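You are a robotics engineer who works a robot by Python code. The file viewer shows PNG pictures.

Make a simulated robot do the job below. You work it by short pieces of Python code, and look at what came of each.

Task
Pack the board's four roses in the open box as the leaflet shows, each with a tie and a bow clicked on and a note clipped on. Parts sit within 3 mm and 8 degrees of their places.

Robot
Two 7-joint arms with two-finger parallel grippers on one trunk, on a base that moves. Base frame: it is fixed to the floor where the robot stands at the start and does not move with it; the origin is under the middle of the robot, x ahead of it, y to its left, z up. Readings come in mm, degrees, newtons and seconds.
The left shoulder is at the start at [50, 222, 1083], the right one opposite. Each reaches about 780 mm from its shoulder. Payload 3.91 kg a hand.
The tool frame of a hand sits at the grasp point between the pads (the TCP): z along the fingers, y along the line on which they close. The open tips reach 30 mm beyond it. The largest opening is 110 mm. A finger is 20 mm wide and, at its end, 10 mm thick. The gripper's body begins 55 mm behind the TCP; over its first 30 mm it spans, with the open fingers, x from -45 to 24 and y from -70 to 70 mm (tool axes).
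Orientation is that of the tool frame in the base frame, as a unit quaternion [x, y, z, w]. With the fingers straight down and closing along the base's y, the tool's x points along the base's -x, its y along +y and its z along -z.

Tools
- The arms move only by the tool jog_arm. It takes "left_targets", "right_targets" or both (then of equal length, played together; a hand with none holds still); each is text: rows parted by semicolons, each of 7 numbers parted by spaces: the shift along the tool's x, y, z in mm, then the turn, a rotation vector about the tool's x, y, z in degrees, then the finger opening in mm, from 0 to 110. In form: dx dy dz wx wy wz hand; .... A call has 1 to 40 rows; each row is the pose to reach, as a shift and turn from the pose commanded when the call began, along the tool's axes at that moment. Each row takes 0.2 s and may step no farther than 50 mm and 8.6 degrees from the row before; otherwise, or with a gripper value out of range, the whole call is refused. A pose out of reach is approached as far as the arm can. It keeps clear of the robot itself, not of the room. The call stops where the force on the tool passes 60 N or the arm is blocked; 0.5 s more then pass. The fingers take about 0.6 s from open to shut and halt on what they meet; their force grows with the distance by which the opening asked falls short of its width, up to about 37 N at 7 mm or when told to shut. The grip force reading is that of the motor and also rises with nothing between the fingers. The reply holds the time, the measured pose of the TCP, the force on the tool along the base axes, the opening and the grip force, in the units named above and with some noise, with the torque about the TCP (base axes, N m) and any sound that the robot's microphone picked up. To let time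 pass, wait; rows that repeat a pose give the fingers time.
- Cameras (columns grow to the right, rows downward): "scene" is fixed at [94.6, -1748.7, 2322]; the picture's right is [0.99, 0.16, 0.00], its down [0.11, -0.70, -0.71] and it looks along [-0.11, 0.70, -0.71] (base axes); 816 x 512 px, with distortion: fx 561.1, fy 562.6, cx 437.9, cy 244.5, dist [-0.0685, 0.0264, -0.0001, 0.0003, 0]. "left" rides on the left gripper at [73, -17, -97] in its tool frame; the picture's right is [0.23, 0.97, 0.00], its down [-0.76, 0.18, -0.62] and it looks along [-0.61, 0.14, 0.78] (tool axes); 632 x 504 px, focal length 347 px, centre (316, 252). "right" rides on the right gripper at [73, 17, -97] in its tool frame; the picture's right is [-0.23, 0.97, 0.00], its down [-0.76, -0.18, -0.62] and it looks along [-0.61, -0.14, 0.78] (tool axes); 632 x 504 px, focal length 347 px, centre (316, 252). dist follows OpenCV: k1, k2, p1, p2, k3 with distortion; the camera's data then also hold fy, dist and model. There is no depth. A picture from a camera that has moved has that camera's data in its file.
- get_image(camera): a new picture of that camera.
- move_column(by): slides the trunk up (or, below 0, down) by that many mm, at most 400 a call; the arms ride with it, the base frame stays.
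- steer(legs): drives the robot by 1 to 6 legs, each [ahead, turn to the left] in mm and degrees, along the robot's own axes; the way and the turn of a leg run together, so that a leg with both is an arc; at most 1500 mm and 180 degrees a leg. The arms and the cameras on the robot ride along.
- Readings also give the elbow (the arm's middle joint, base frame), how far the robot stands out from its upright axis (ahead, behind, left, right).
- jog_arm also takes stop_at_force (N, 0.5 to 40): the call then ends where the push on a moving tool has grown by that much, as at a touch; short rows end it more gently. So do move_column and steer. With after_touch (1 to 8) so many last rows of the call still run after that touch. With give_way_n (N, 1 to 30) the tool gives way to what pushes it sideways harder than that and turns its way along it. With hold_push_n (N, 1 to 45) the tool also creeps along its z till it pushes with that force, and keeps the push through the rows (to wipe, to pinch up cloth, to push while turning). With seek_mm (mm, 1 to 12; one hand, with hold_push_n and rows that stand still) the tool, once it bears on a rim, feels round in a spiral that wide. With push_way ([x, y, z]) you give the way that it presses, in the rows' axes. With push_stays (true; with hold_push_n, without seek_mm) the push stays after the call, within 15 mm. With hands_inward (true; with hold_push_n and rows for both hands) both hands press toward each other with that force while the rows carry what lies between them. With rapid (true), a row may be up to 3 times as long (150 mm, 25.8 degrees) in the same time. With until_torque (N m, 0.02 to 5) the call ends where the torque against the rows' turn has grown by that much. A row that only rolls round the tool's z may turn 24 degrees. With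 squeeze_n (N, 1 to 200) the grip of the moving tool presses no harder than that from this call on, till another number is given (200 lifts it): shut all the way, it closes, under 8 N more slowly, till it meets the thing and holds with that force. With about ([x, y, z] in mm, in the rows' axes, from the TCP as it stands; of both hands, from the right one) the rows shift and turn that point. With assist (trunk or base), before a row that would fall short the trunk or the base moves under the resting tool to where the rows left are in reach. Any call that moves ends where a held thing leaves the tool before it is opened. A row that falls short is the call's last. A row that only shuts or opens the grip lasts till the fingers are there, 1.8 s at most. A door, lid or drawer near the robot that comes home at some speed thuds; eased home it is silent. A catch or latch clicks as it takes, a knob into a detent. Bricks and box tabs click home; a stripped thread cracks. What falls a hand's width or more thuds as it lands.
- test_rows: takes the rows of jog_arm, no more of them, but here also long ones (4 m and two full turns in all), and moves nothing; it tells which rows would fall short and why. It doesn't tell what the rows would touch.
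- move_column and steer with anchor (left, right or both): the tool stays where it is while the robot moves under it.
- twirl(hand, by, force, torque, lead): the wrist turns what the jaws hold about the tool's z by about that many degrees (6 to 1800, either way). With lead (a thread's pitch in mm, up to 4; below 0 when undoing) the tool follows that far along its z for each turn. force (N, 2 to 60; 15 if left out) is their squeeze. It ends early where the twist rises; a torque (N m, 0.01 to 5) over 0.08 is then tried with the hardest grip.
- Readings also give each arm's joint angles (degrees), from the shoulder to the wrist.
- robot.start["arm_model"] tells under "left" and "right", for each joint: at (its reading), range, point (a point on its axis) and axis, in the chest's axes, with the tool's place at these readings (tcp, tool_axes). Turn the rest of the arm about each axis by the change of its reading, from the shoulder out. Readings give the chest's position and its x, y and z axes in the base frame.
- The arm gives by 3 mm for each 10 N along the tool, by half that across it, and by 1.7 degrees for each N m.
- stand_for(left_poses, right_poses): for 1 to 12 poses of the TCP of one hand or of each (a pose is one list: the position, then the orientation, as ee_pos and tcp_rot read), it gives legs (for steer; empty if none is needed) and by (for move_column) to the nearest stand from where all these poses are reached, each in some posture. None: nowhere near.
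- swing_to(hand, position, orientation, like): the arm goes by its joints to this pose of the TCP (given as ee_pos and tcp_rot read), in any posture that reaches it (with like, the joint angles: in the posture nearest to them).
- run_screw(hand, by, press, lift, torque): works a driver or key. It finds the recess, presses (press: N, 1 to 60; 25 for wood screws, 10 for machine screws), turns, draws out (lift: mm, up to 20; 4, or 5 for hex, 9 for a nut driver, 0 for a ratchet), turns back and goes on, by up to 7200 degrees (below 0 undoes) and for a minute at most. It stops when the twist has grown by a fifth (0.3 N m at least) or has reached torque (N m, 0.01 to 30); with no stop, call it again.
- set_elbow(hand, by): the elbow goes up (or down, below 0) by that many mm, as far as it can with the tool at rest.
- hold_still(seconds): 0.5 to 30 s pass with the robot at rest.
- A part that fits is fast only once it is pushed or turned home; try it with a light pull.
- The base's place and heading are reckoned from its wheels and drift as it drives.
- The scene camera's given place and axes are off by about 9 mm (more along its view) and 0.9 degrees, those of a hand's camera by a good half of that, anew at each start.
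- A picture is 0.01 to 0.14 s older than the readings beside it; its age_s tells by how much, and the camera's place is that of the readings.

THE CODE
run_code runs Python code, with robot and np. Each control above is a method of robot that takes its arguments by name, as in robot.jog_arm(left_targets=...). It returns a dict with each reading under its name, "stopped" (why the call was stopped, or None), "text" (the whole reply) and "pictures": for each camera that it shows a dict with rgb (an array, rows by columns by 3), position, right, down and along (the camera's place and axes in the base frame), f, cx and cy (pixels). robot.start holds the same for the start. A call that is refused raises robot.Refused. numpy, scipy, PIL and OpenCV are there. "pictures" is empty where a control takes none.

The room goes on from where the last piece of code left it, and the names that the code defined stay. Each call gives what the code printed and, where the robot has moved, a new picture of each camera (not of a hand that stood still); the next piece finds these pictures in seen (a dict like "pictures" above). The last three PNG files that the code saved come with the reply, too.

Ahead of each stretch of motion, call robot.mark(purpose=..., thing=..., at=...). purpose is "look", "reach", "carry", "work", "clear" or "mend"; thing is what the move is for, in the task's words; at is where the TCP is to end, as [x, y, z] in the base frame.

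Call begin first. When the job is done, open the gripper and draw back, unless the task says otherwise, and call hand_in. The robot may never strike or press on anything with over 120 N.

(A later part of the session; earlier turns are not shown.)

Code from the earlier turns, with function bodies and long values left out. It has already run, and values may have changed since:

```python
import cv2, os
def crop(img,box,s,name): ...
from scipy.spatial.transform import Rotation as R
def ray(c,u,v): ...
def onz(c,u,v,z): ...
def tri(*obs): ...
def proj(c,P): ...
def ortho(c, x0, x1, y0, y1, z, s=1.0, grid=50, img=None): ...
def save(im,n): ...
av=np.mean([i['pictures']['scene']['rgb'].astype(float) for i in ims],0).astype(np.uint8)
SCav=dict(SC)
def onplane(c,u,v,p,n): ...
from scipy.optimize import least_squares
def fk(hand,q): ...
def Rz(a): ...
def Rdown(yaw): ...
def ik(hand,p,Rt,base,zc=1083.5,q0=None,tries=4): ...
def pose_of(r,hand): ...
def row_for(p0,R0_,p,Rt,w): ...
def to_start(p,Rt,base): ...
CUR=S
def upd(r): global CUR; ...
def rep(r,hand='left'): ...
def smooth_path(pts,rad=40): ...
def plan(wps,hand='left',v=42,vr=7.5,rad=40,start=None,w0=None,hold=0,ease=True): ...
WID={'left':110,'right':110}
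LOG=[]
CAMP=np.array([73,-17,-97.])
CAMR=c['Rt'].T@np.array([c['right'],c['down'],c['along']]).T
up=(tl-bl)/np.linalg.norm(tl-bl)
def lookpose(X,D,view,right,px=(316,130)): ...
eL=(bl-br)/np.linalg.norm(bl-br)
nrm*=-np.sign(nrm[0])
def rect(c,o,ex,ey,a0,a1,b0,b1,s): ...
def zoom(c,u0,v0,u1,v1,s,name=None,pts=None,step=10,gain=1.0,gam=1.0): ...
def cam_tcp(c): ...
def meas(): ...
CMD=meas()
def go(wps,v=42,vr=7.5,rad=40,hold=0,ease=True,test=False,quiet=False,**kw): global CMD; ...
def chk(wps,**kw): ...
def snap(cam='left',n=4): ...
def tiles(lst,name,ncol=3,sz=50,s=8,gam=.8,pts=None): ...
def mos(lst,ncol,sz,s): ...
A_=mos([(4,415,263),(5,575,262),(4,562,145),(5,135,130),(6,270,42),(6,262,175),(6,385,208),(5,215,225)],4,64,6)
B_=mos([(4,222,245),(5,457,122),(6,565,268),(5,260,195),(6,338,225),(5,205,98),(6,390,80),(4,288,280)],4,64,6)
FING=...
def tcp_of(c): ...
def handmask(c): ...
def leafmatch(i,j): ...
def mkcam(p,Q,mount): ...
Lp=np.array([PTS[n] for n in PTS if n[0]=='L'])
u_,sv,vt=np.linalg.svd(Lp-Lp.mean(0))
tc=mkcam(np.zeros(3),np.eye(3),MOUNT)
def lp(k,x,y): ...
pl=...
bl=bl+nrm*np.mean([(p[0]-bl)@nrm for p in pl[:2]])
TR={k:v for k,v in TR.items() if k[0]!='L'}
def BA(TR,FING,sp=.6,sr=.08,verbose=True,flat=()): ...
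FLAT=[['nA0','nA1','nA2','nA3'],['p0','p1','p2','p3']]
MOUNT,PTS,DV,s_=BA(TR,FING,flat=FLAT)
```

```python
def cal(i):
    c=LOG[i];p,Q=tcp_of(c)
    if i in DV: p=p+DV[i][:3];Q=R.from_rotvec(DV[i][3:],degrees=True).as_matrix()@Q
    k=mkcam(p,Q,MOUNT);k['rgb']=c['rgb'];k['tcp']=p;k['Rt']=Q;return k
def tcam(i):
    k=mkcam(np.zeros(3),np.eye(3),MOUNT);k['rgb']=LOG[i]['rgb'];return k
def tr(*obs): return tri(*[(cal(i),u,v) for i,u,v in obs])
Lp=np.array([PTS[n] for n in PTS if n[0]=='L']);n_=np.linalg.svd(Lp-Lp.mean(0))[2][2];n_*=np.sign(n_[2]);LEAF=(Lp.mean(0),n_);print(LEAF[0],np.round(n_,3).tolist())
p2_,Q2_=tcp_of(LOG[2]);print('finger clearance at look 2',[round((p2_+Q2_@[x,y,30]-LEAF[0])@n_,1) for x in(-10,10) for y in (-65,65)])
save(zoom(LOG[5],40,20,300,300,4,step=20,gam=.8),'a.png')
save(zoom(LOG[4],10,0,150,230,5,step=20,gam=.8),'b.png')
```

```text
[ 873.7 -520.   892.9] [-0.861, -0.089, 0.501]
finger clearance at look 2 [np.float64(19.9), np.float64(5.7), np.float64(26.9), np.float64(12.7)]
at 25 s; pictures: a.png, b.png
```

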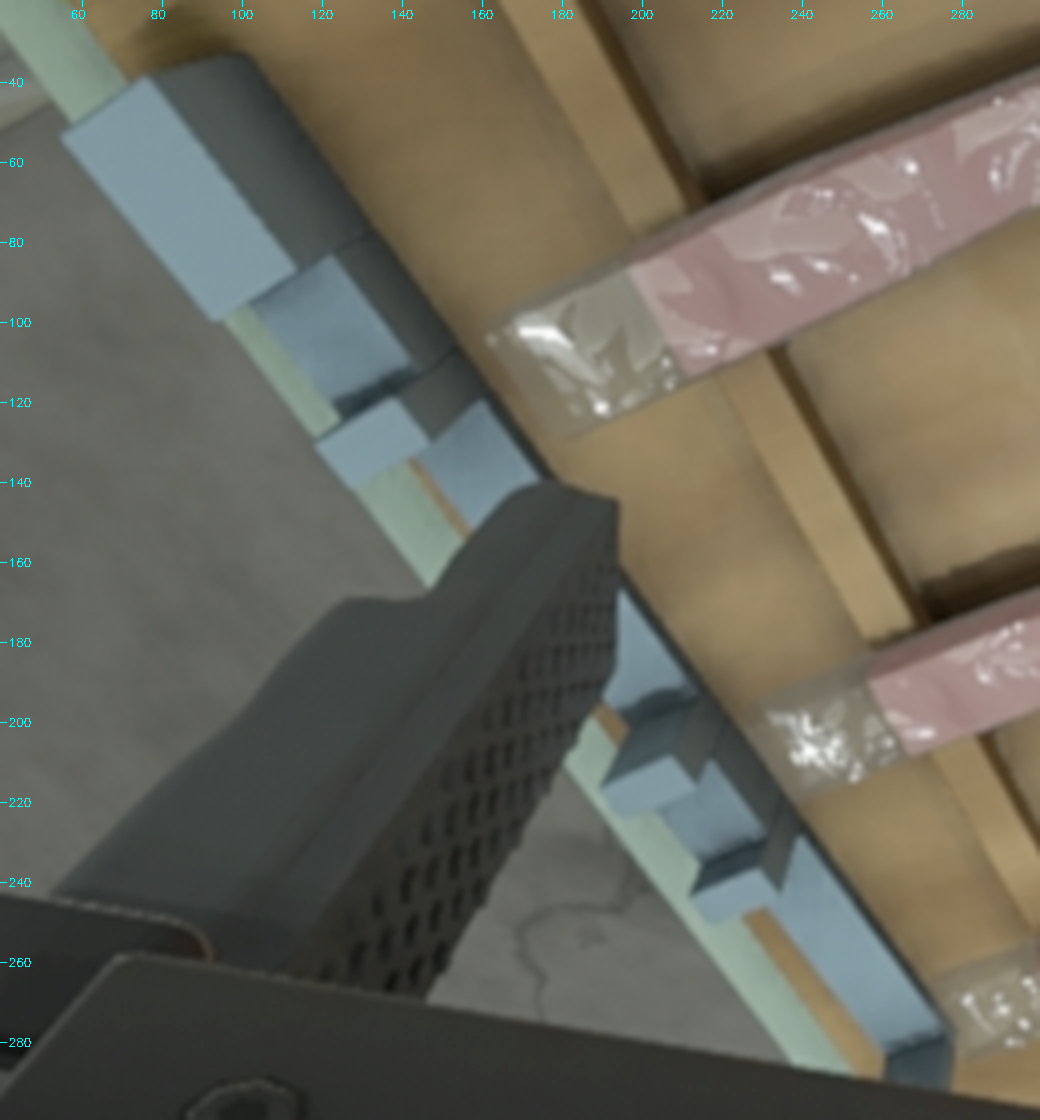

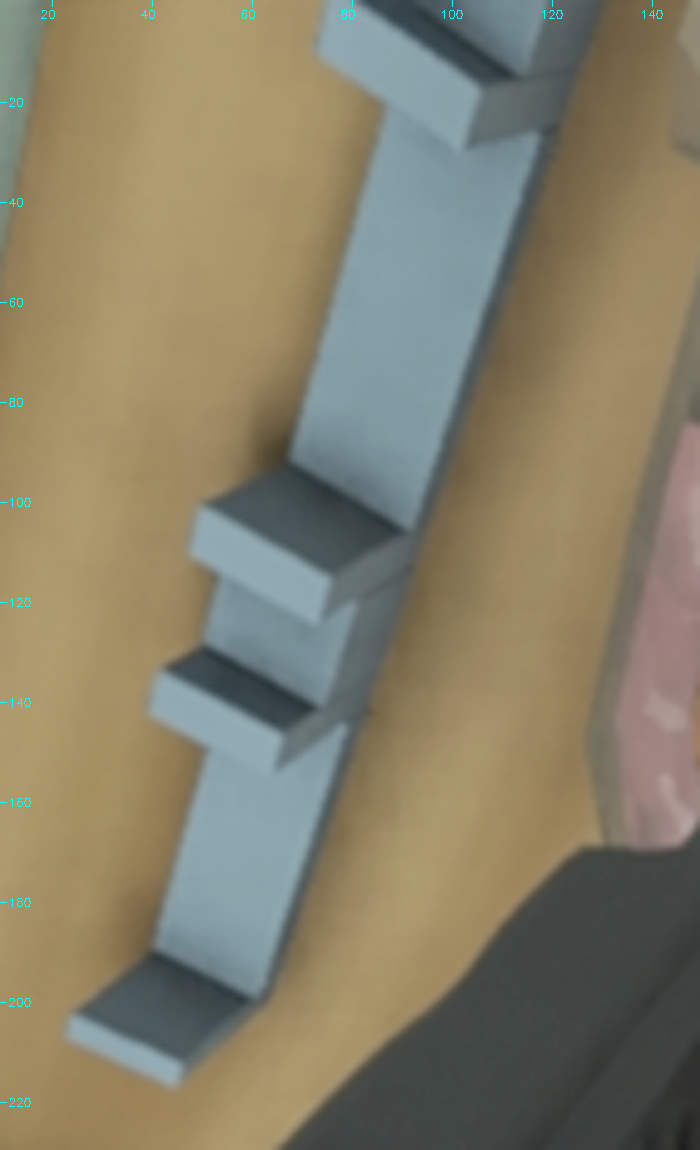

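```python
def Z(u0,v0,s): return lambda X,Y:(u0+X/s-.5,v0+Y/s-.5)
a=Z(40,20,4);c5=cal(5);zt=818.8
top=[onz(c5,*a(*q),zt) for q in [(61,136),(147,76),(298,269),(219,322),(314,446),(395,397),(431,442),(353,490),(602,790),(673,755),(696,788),(621,819),(691,897),(759,867),(781,897),(711,924)]]
o=top[1];d=top[14]-top[1];d/=np.linalg.norm(d);nn=np.array([-d[1],d[0],0]);print('rack1 dir',np.degrees(np.arctan2(-d[1],-d[0])),o)
for t in top: print(t,round((t-o)@d,1),round((t-o)@nn,1))
for nm,q in dict(bot0=(247,56),sad0=(329,254),sad1=(414,363),base0=(483,400),botm=(548,470),base1=(699,695),sad2=(712,760),sad3=(767,838),base2=(801,836),base3=(944,1034),end=(955,1030)).items():
    t=onplane(c5,*a(*q),o,nn);print(nm,t,round((t-o)@d,1))
b=Z(10,0,5);c4=cal(4)
top2=[onz(c4,*b(*q),zt) for q in [(482,85),(465,151),(316,54),(201,505),(333,577),(318,625),(188,550),(159,673),(287,731),(274,773),(148,711),(72,1016),(186,1062),(180,1088),(66,1036)]]
o2=top2[0];d2=top2[13]-top2[0];d2/=np.linalg.norm(d2);n2=np.array([-d2[1],d2[0],0]);print('rack2 dir',np.degrees(np.arctan2(d2[1],d2[0])),o2)
for t in top2: print(t,round((t-o2)@d2,1),round((t-o2)@n2,1))
for nm,q in dict(sad=(522,78),base0=(540,130),bot=(558,128),base1=(408,533),bot1=(422,530),sad2=(358,600),sad3=(322,708),base2=(345,722),base3=(258,1000),end=(268,1002)).items():
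    t=onplane(c4,*b(*q),o2,n2);print(nm,t,round((t-o2)@d2,1))
save(np.hstack([ortho(cal(0),500,900,-680,-220,786,1.7),ortho(cal(3),500,900,-680,-220,786,1.7)]),'a.png')
```

```text
rack1 dir 8.841394808117258 [873.8 327.  818.8]
[870.7 346.2 818.8] 0.1 -19.4
[873.8 327.  818.8] 0.0 0.0
[842.7 321.9 818.8] 31.5 0.3
[839.2 340.5 818.8] 32.1 -18.7
[815.8 338.1 818.8] 55.6 -19.8
[819.3 318.5 818.8] 55.2 0.0
[810.3 316.9 818.8] 64.3 0.2
[806.6 336.2 818.8] 65.0 -19.4
[733.2 324.4 818.8] 139.3 -19.0
[736.9 305.4 818.8] 138.6 0.3
[727.8 304.5 818.8] 147.7 -0.2
[725.2 324.2 818.8] 147.3 -20.0
[701.  319.2 818.8] 171.9 -18.9
[704.4 300.4 818.8] 171.5 0.2
[695.1 299.2 818.8] 180.9 0.0
[692.5 318.4 818.8] 180.5 -19.3
bot0 [873.  326.9 787.1] 0.8
sad0 [842.4 322.1 806.5] 31.8
sad1 [821.6 318.9 805.6] 52.9
base0 [809.5 317.  792.1] 65.1
botm [792.  314.3 787.2] 82.7
base1 [736.9 305.7 792.4] 138.5
sad2 [726.9 304.2 805.9] 148.6
sad3 [704.6 300.7 807.3] 171.3
base2 [694.5 299.1 793.1] 181.5
base3 [623.1 288.  794.3] 253.7
end [618.  287.2 787.7] 258.9
rack2 dir 96.89977853497044 [920.2 -24.5 818.8]
[920.2 -24.5 818.8] 0.0 0.0
[918.7 -15.1 818.8] 9.5 0.3
[938.5 -12.2 818.8] 10.0 -19.6
[929.9  61.5 818.8] 84.2 -20.0
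[910.3  58.5 818.8] 83.5 -0.1
[909.2  68.2 818.8] 93.3 -0.2
[929.1  70.3 818.8] 93.0 -20.2
[925.9  95.  818.8] 117.9 -20.0
[906.4  90.5 818.8] 115.8 -0.1
[905.3  99.9 818.8] 125.3 -0.1
[925.1 103.3 818.8] 126.2 -20.2
[916.1 177.7 818.8] 201.2 -20.3
[896.5 173.6 818.8] 199.5 -0.3
[895.4 180.8 818.8] 206.8 0.0
[915.6 183.4 818.8] 206.9 -20.4
sad [920.2 -24.4 806.4] 0.1
base0 [919.1 -15.2 794.1] 9.4
bot [919.  -14.7 787.5] 9.8
base1 [910.2  58.  795. ] 83.1
bot1 [910.1  59.3 789.4] 84.4
sad2 [909.1  67.6 806.8] 92.7
sad3 [906.3  90.5 807.8] 115.9
base2 [905.2  99.3 795.9] 124.7
base3 [896.3 173.  794.8] 198.9
end [895.8 177.5 789.3] 203.4
at 25 s; pictures: a.png
```

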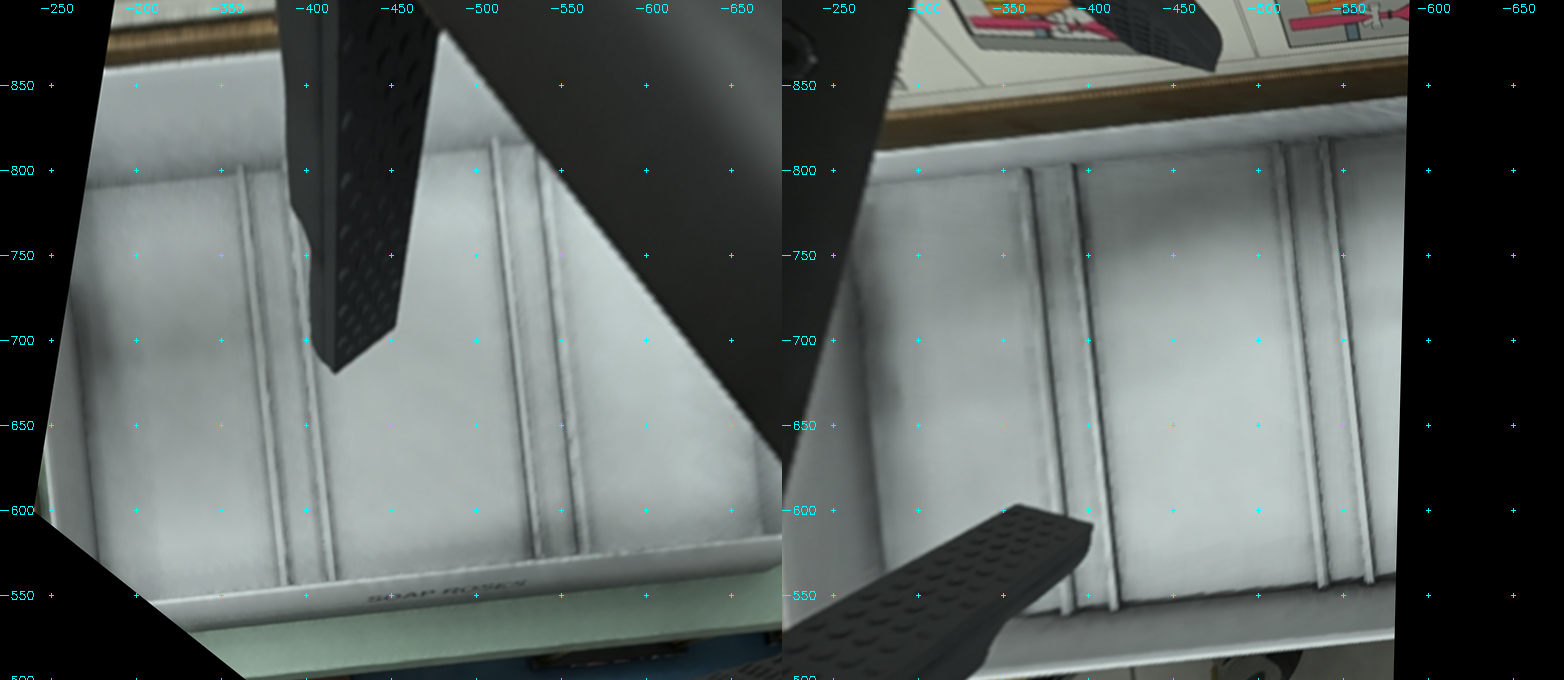

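```python
g1=o+d*160+nn*(-9.8);print(g1)
robot.mark(purpose='reach',thing='first rack',at=[g1[0],g1[1],827])
r=go([([g1[0],g1[1],872],Rdown(98.8),62)],test=True);c=snap()
RACK=[(0,32,32),(32,55,19.5),(55,64.5,32),(64.5,139,6),(139,148,32),(148,171.5,19.5),(171.5,181,32),(181,255,6),(255,261.5,32)]
def rack_edges(org,dv):
    # org: bottom centre of the big-block end, dv: unit vector along the rack
    dv=np.array(dv,float);nv=np.cross([0,0,1],dv);nv/=np.linalg.norm(nv);zv=np.cross(dv,nv);E=[]
    for s0,s1,h in RACK:
        q=[org+dv*s+nv*w+zv*h for s,w in((s0,-10),(s1,-10),(s1,10),(s0,10))]
        E+=[(q[i],q[(i+1)%4]) for i in range(4)]
    for w in(-10,10):E.append((org+nv*w,org+nv*w+dv*261.5))
    return E
def over(k,E,box=(0,0,632,340),s=2.4,name='a.png',gam=.8,col=(0,255,0),step=50):
    u0,v0,u1,v1=box;im=zoom(k,u0,v0,u1,v1,s,step=step,gam=gam);ov=im.copy()
    for a_,b_ in E:
        if min((np.array(a_)-k['position'])@k['along'],(np.array(b_)-k['position'])@k['along'])<10:continue
        q=((proj(k,[a_,b_])-[u0,v0]+.5)*s-.5)*16
        cv2.line(ov,tuple(q[0].round().astype(int).tolist()),tuple(q[1].round().astype(int).tolist()),col,1,cv2.LINE_AA,4)
    im=cv2.addWeighted(im,.35,ov,.65,0)
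    if name:save(im,name)
    return im
org1=o+nn*-9.8;org1[2]=786.8
_=over(cal(7),rack_edges(org1,d))
```

```text
[714.2 312.1 818.8]
t 27.9 stop None | p [713.7 309.4 870.7] yaw 98.9 z [-0.004, 0.001, -1.0] | F [-0.1, -0.5, 0.0] T [0.0, -0.01, -0.02] w 62.0 g 0.0 | q [88.9, 133.6, -96.6, 59.1, -85.8, 84.3, -103.7] elb [458.2, 183.1, 1090.9] base [186.9, -207.2, -52.1]
    left joints allow a turn about the tool's z of: [60.0, -280.0] / stops so far: 1
    cmd [714.2 312.1 872. ] meas-cmd [-1.1 -1.3 -0.9] [0.04, 0.31, 0.14]
snap 7
at 28 s; pictures: scene, left, a.png
```

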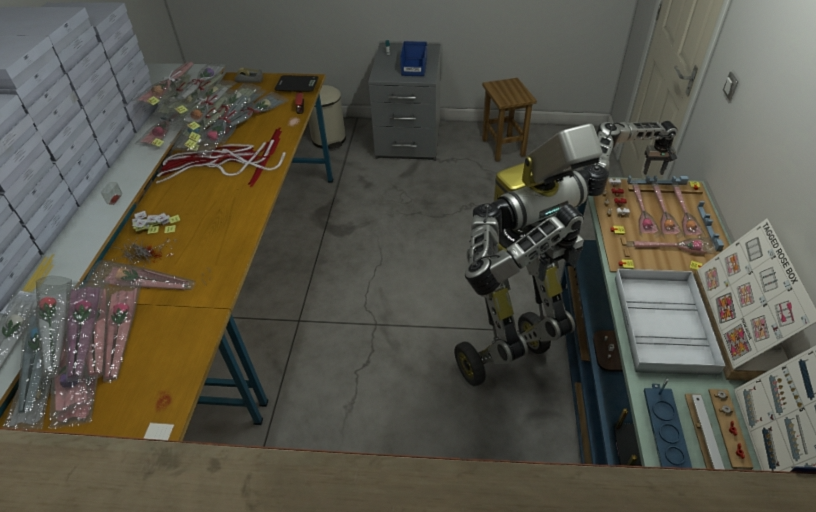

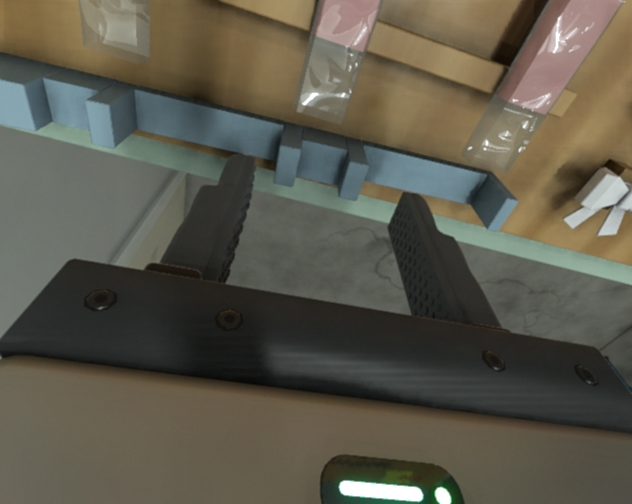

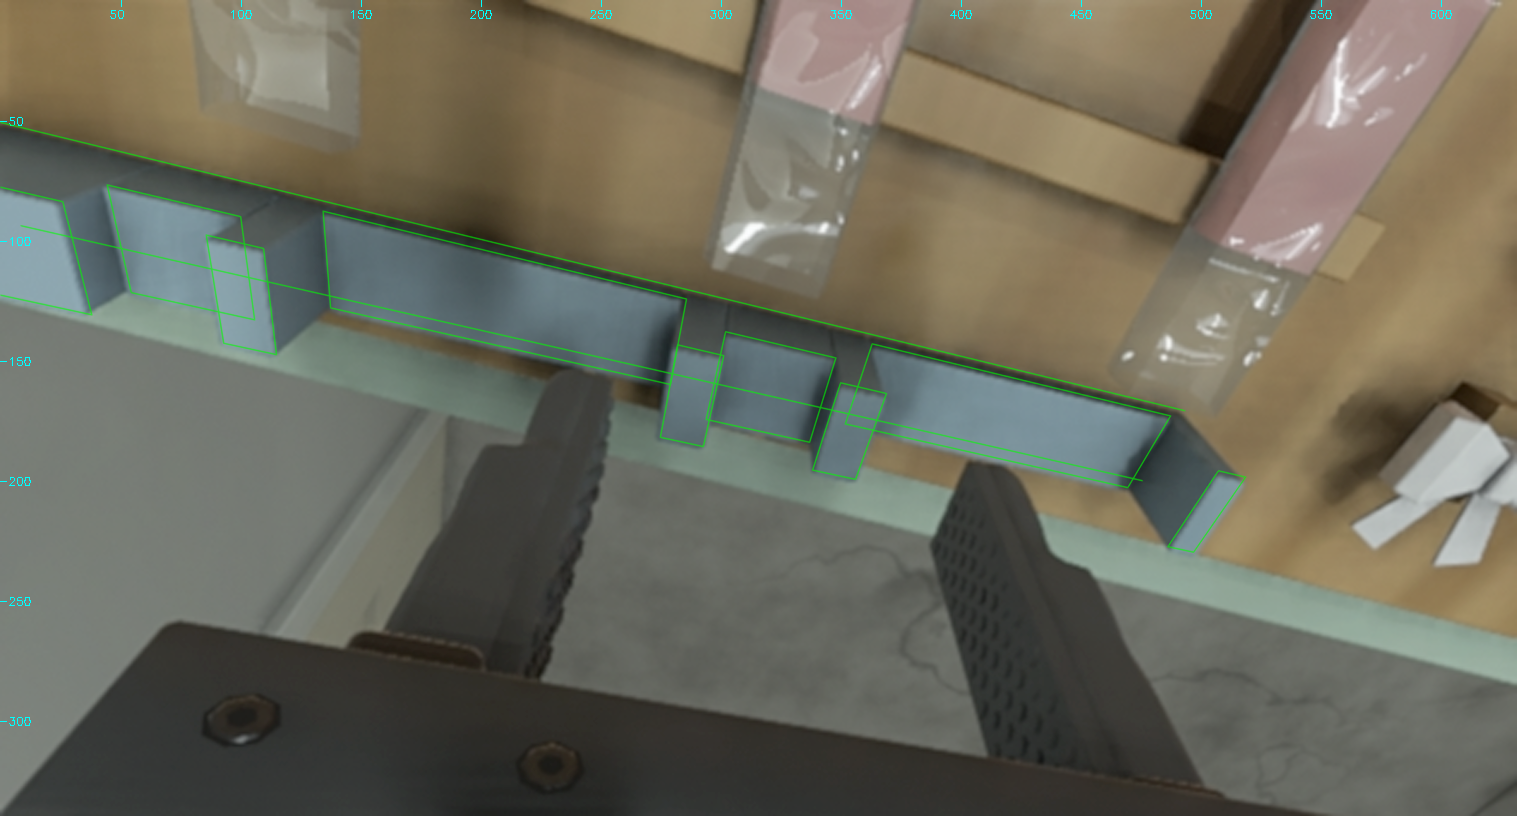

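```python
def off():
    m=meas();return m[0]-CMD[0], m[1]@CMD[1].T
def corr(p,Q=None):
    dp,dR=off();return np.array(p,float)-dp,(None if Q is None else dR.T@Q)
def grip(w,sq=None,n=1):
    kw={} if sq is None else dict(squeeze_n=sq)
    r=upd(robot.jog_arm(left_targets=';'.join(['0 0 0 0 0 0 %g'%w]*n),**kw));WID['left']=w;rep(r);return r
p,Q=corr([g1[0],g1[1],827.5],Rdown(98.84))
r=go([(p,Q,56)],v=20)
r=grip(0,25)
c=snap()
_=over(cal(8),rack_edges(org1,d))
```

```text
t 29.5 stop None | p [715.3 312.3 827.1] yaw 98.6 z [0.006, -0.005, -1.0] | F [0.0, 1.5, 0.4] T [0.02, -0.03, 0.02] w 56.2 g 0.1 | q [94.3, 132.4, -103.9, 56.2, -86.1, 79.3, -105.5] elb [466.0, 178.7, 1068.6] base [186.9, -207.2, -52.1]
    left joints allow a turn about the tool's z of: [60.0, -280.0] / stops so far: 1
    cmd [715.3 313.4 828.4] meas-cmd [-0.1 -0.1 -1.6] [-0.21, 0.09, -0.13]
t 30.7 stop None | p [714.2 313.1 827.8] yaw 98.6 z [0.006, -0.005, -1.0] | F [0.0, -0.2, -0.2] T [-0.02, 0.02, -0.02] w 41.8 g 22.5 | q [94.3, 132.5, -103.9, 56.3, -86.1, 79.3, -105.6] elb [460.2, 180.4, 1068.6] base [186.9, -207.2, -52.1]
    left joints allow a turn about the tool's z of: [60.0, -280.0] / stops so far: 1
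snap 8
at 31 s; pictures: scene, left, a.png
```

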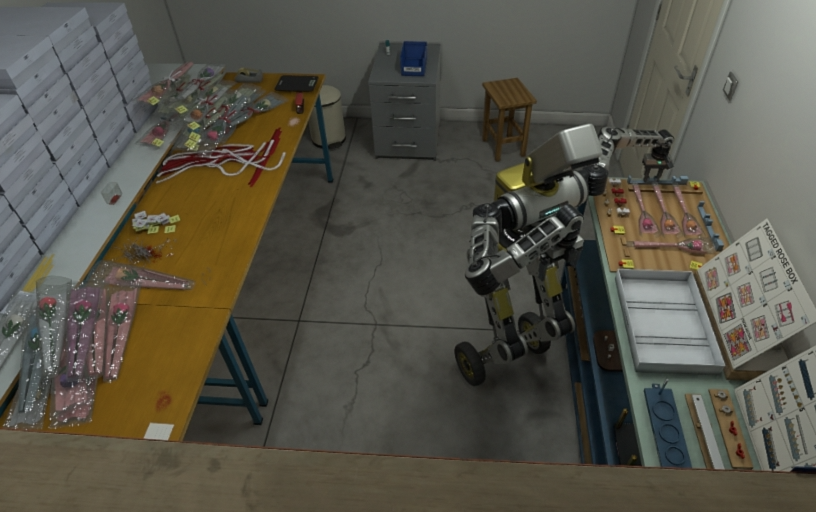

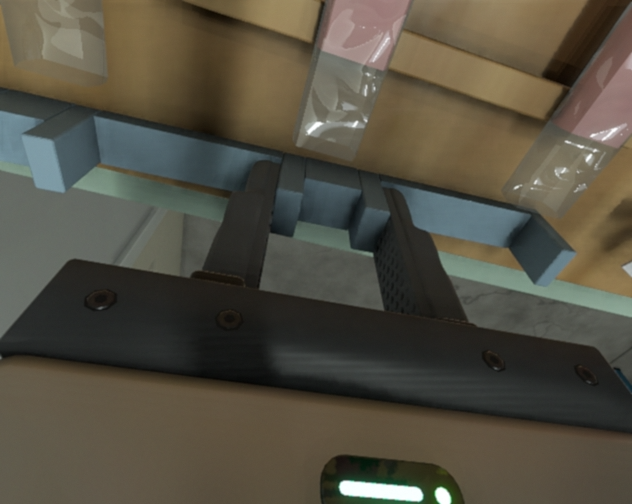

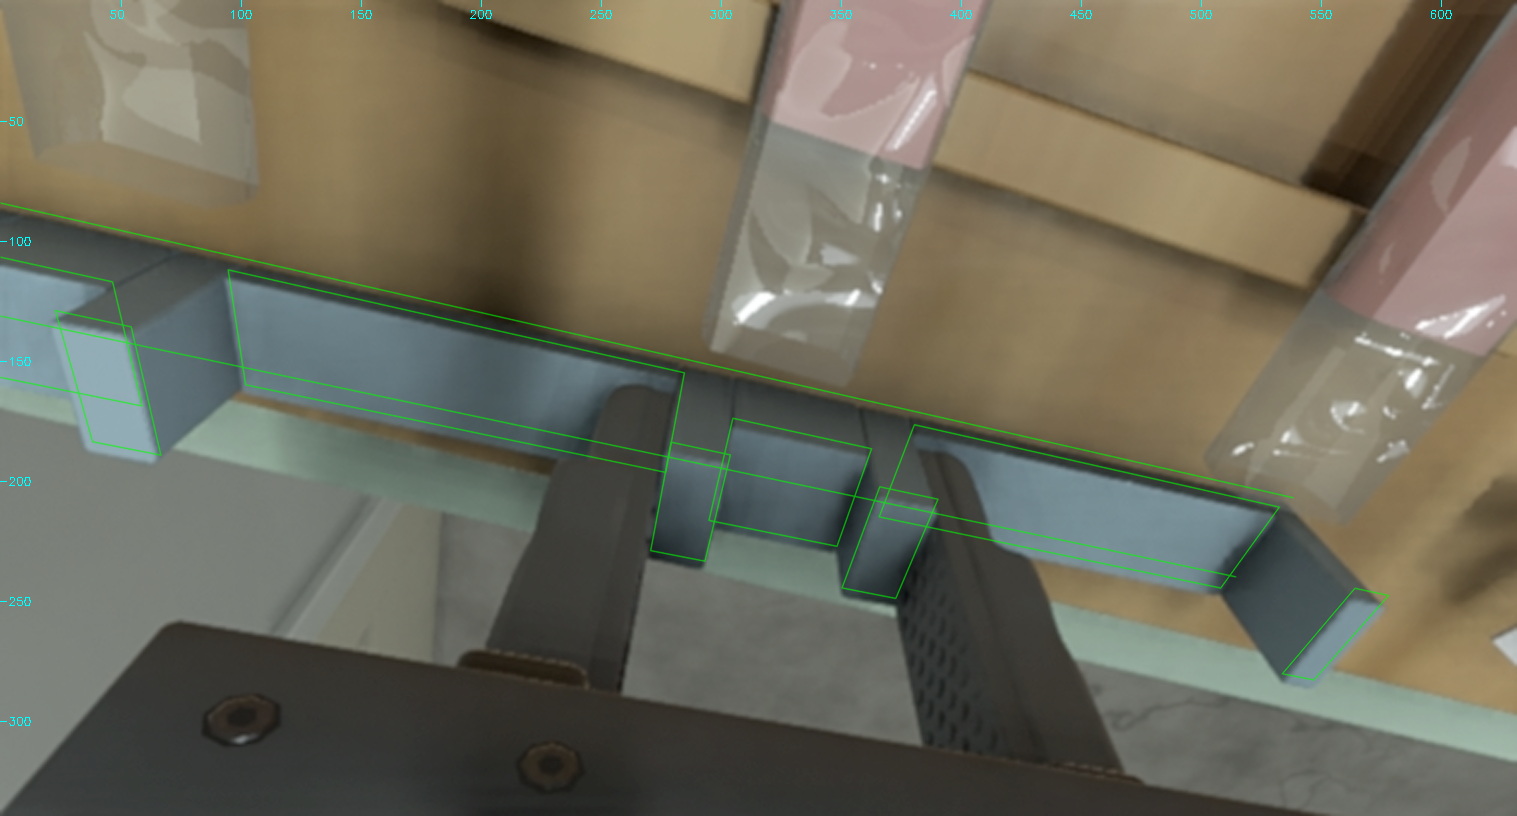

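```python
robot.mark(purpose='carry',thing='first rack',at=[658,-542,823])
p0_=CMD[0]
r=go([(p0_+[0,0,100],None,None),([720,-120,950],None,None),([658,-542,950],Rdown(95.7),None),([658,-542,915],None,None)],test=True,rad=70);c=snap()
def box_edges(B):
    cx,cy,yaw,zf,zr,hw,hl,rh=B;Q=Rz(yaw);W=lambda d_,s_,z:np.array([cx,cy,0])+Q@[d_,s_,0]+[0,0,z];E=[]
    for z in(zf,zr):
        q=[W(-hw,-hl,z),W(hw,-hl,z),W(hw,hl,z),W(-hw,hl,z)];E+=[(q[i],q[(i+1)%4]) for i in range(4)]
    for sc_ in(-75,75):
        for w in(-15.5,-11.5,11.5,15.5):E.append((W(-hw,sc_+w,zf+rh),W(hw,sc_+w,zf+rh)))
    return E
BOX=[679.5,-464.7,5.7,782,840,132,197,5]
_=over(cal(9),box_edges(BOX))
_=over(cal(3),box_edges(BOX),name='b.png',box=(150,0,632,340),s=2.6)
_=over(cal(0),box_edges(BOX),name='c.png',box=(150,0,632,340),s=2.6)
```

```text
t 36.3 stop None | p [ 655.9 -543.4  915.6] yaw 95.6 z [-0.001, -0.001, -1.0] | F [-0.7, 0.3, 0.1] T [-0.01, 0.0, -0.01] w 46.4 g 22.3 | q [83.5, 26.1, -74.9, 68.5, -99.9, 99.0, 8.5] elb [652.7, -258.8, 1064.2] base [186.9, -207.2, -52.1]
    left joints allow a turn about the tool's z of: [180.0, -160.0] / stops so far: 1
    cmd [ 658. -542.  915.] meas-cmd [-1.4 -0.3 -0.9] [-0.17, 0.09, -0.14]
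snap 9
at 36 s; pictures: scene, left, a.png, b.png, c.png
```

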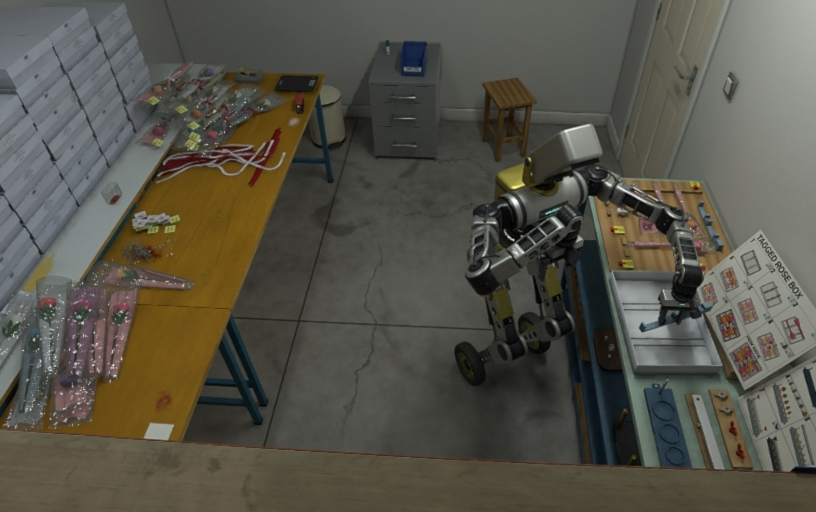

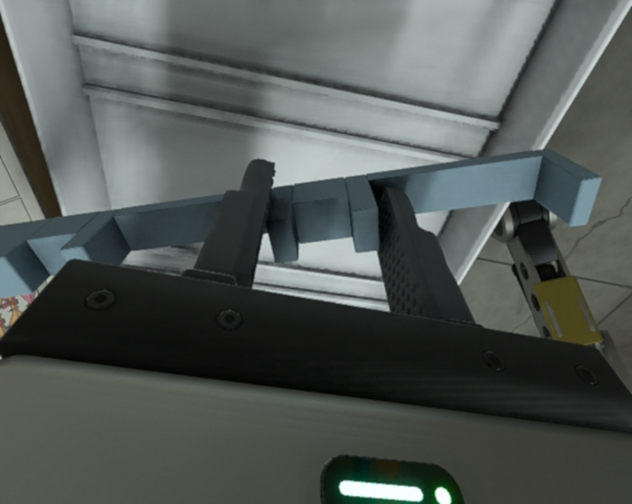

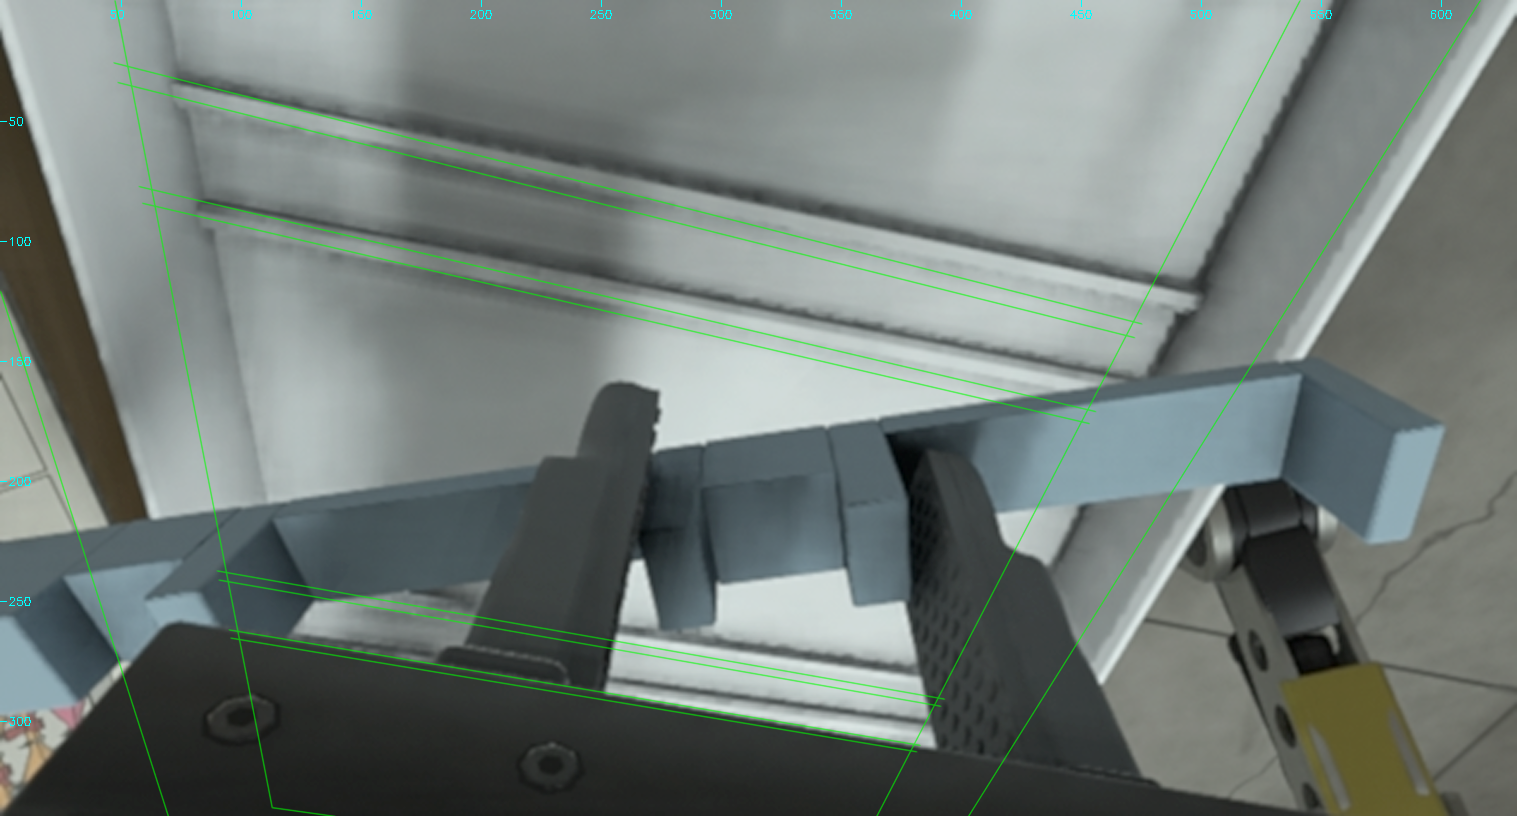

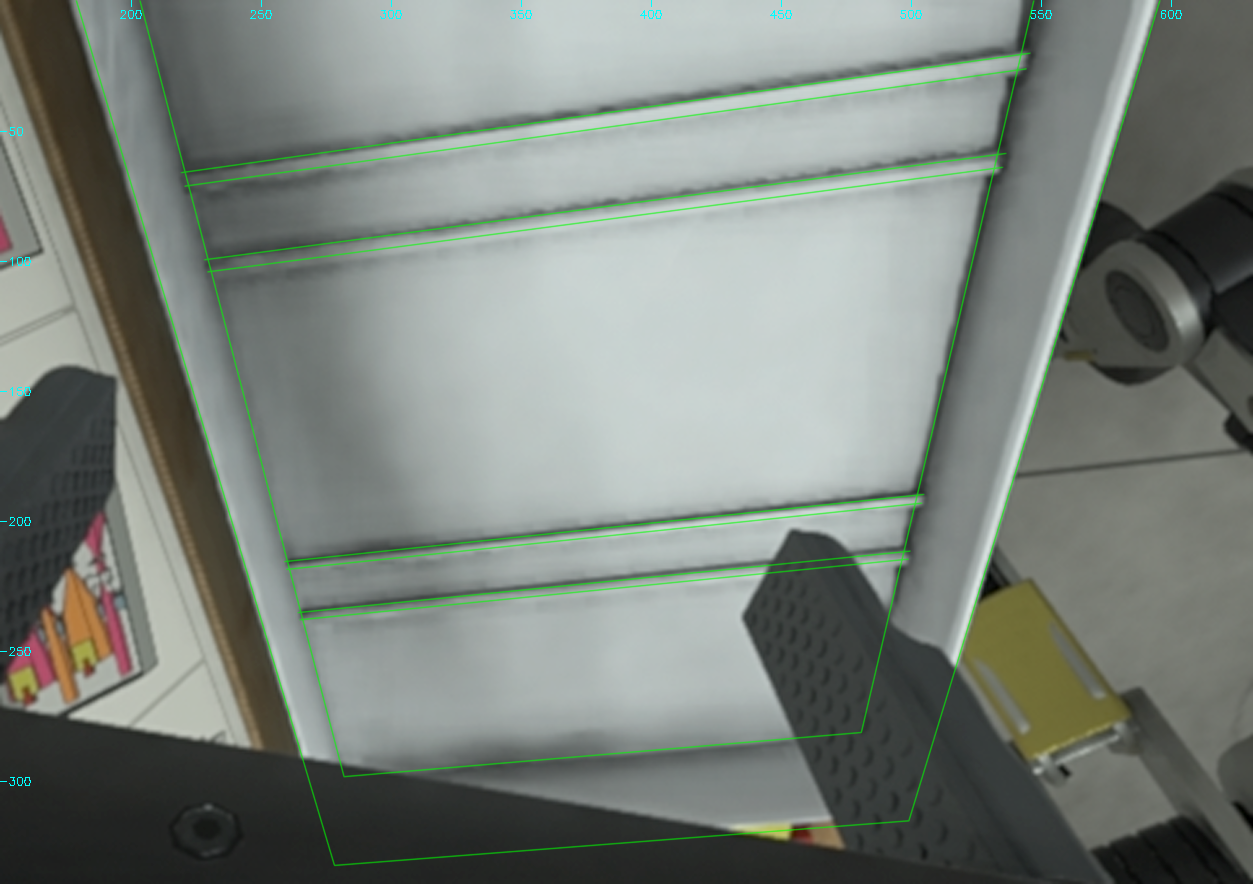

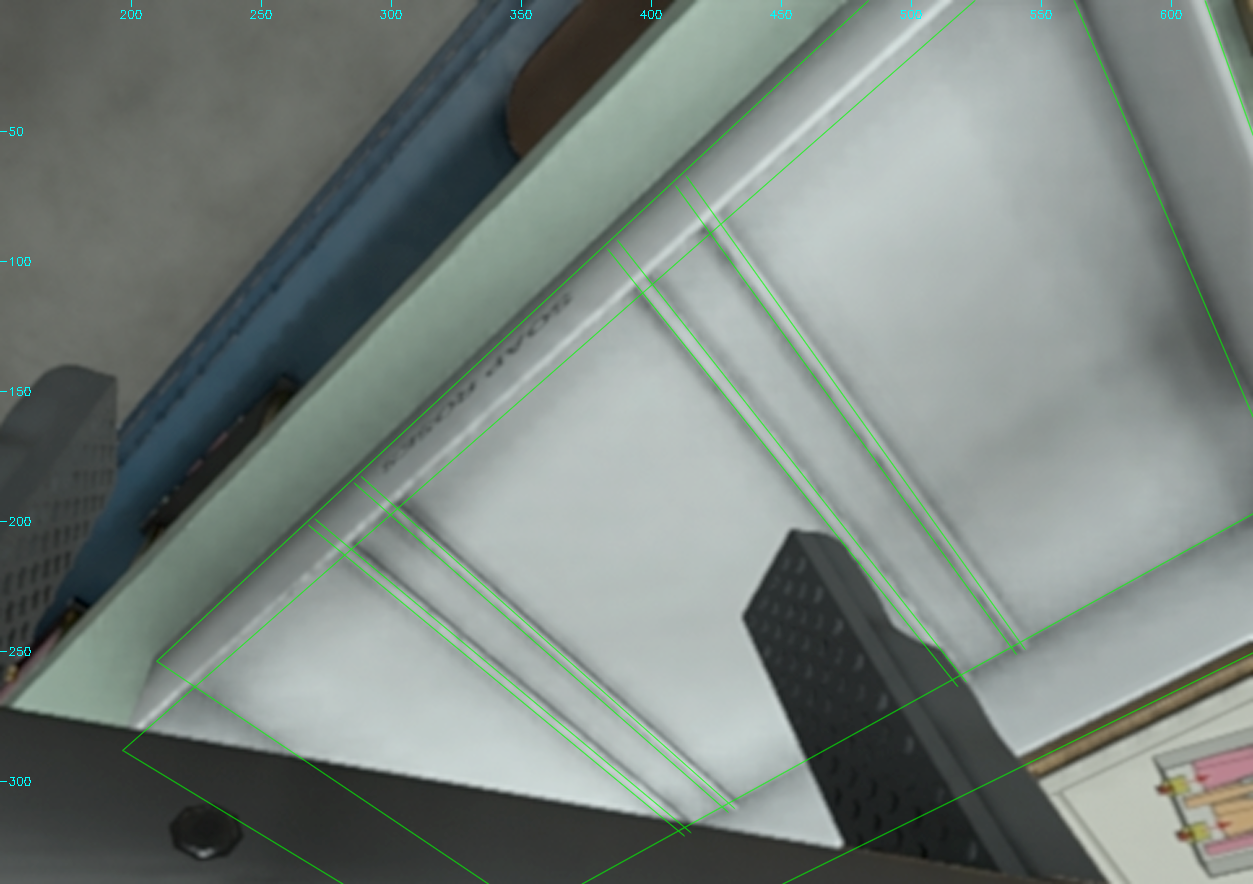

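```python
sc1=snap('scene',12)
save(np.hstack([zoom(av,600,200,816,480,3.6,step=20),zoom(sc1,600,200,816,480,3.6,step=20)]),'a.png')
df=np.abs(av.astype(int)-sc1['rgb'].astype(int)).max(2).astype(np.uint8)
save(zoom(np.dstack([df]*3),560,150,816,480,3,step=20,gain=3),'b.png')
print(CUR['text'])
```

```text
snap 10
clock: 36.3
left_ee_pos: [655.9, -543.4, 915.6]
left_tcp_rot: [0.741, -0.672, 0.0, 0.001]
left_wrist_force: [-0.7, 0.3, 0.1]
left_wrist_torque: [-0.01, 0.0, -0.01]
left_width: 46.4
left_grip_force: 22.3
left_joint angles: [83.5, 26.1, -74.9, 68.5, -99.9, 99.0, 8.5]
left_elbow: [652.7, -258.8, 1064.2]
right_ee_pos: [274.4, -537.0, 1078.1]
right_tcp_rot: [0.439, 0.898, 0.0, 0.0]
right_wrist_force: [0.0, -0.4, 0.3]
right_wrist_torque: [-0.02, 0.01, 0.03]
right_width: 110.0
right_grip_force: 0.1
right_joint angles: [100.4, 37.9, -62.5, 118.9, -64.5, 114.5, -91.4]
right_elbow: [57.9, -673.5, 1141.4]
left joints allow a turn about the tool's z of: [180.0, -160.0]
trunk travel left (down, up): [-330.0, 152.0]
robot x, y, heading: [186.9, -207.2, -52.1]
stands out: [650.0, 293.0, 406.0, 460.0]
chest position: [186.9, -206.4, 1089.2]
chest axes: [[0.614, -0.7893, -0.0001], [0.7893, 0.614, 0.0], [0.0001, -0.0001, 1.0]]
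stops so far: 1
at 36 s; pictures: a.png, b.png
```

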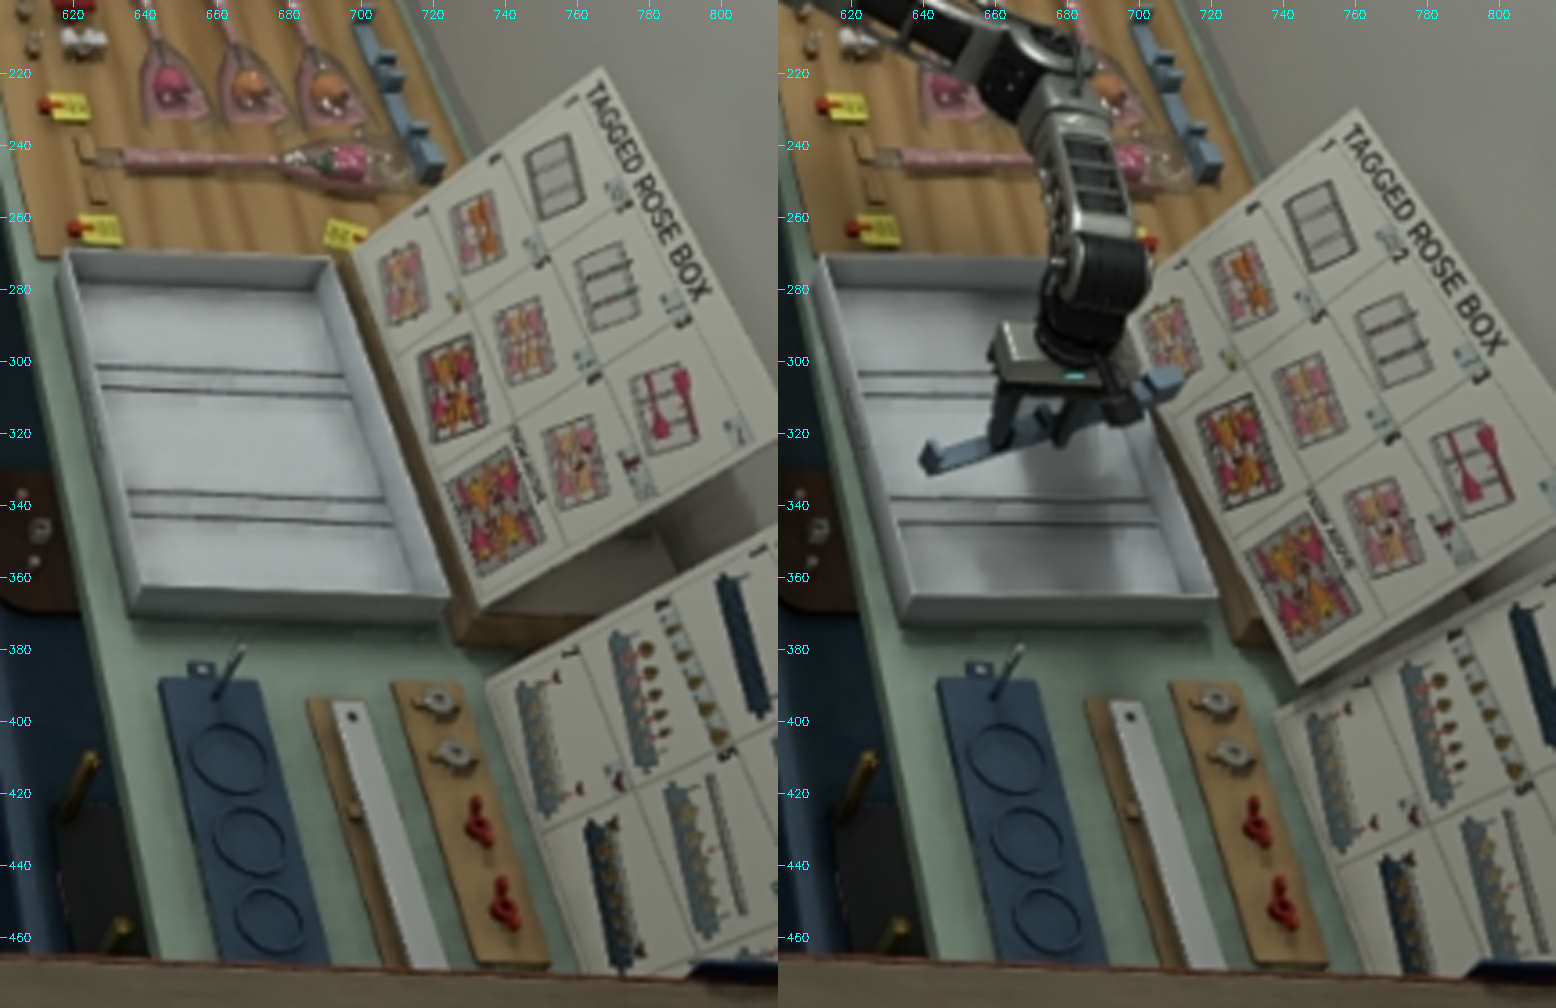

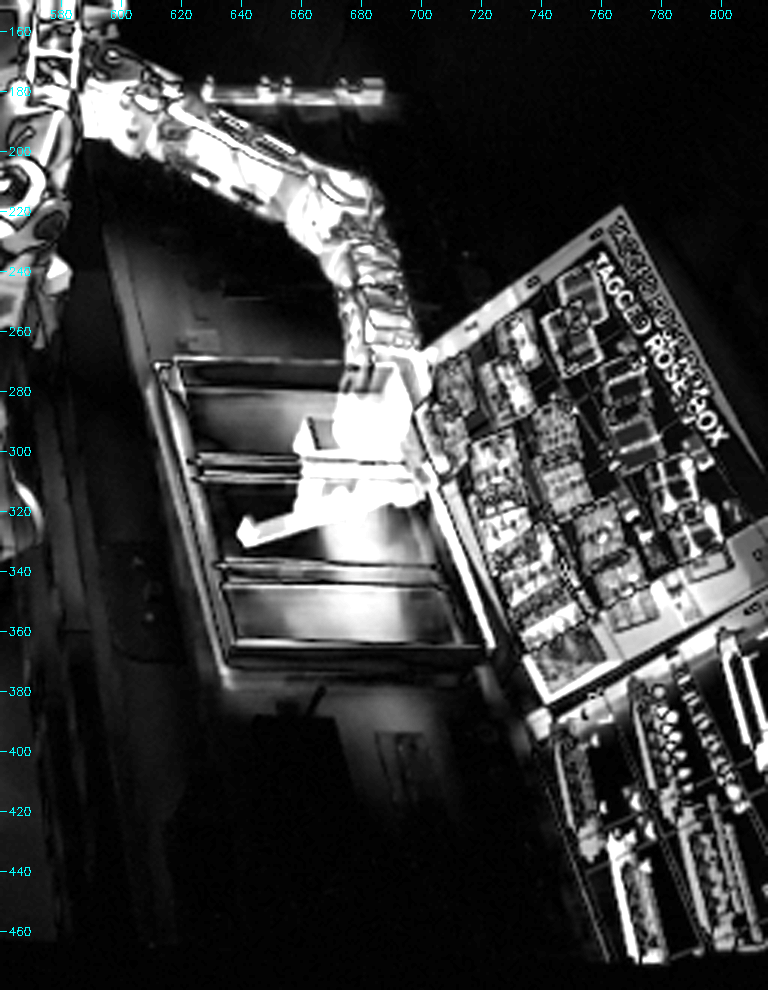

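```python
def pnp(k,obj,img,T0=None):
    obj=np.array(obj,float);img=np.array(img,float)
    t0,R0__=T0
    f=lambda x:(proj(k,obj@(R.from_rotvec(x[3:]).as_matrix()@R0__).T+t0+x[:3])-img).ravel()
    s=least_squares(f,np.zeros(6),loss='soft_l1');print('pnp rms',np.sqrt(np.mean(s.fun**2)).round(2),np.abs(s.fun).max().round(1))
    return t0+s.x[:3],R.from_rotvec(s.x[3:]).as_matrix()@R0__
a=Z(0,0,2.4)
# rack frame: x along s, z up, y = z cross x ; camera side is +y
ob=[(261.5,10,32),(255,10,32),(255,-10,32),(261.5,-10,32),(255,10,6),(255,-10,6),(181,10,32),(171.5,10,32),(171.5,-10,32),(148,10,32),(148,-10,32),(139,-10,32),(64.5,10,32),(55,10,32),(32,10,19.5),(64.5,10,6)]
im_=[(1442,426),(1397,432),(1367,542),(1410,538),(1301,374),(1281,478),(906,497),(845,505),(853,605),(700,527),(714,622),(662,629),(204,592),(146,598),(65,576),(274,518)]
Rnom=np.array([[0,1,0],[1,0,0],[0,0,-1.]]).T
tR,RR=pnp(tcam(9),ob,[a(*q) for q in im_],(np.array([0,-160,40.]),Rnom))
print('rack mid in tool',tR+RR@[160,0,0],'rot',R.from_matrix(RR@Rnom.T).as_rotvec(degrees=True))
RE=rack_edges(np.zeros(3),[1,0,0])
def xf(E,t,Q): return [(t+Q@np.array(a_),t+Q@np.array(b_)) for a_,b_ in E]
_=over(tcam(9),xf(RE,tR,RR),box=(0,130,632,310))
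# scene camera correction from points known by the hand camera
tiles([(SCav,618,230),(SCav,660,181),(SCav,707,212),(SCav,625,280),(SCav,720,368),(SCav,690,275),(SCav,640,365),(SCav,716,244)],'b.png',ncol=4,sz=40,s=9)
```

```text
pnp rms 1.01 2.0
rack mid in tool [-9.1  0.8 39.9] rot [  0.8  -4.8 -21.6]
at 36 s; pictures: a.png, b.png
```

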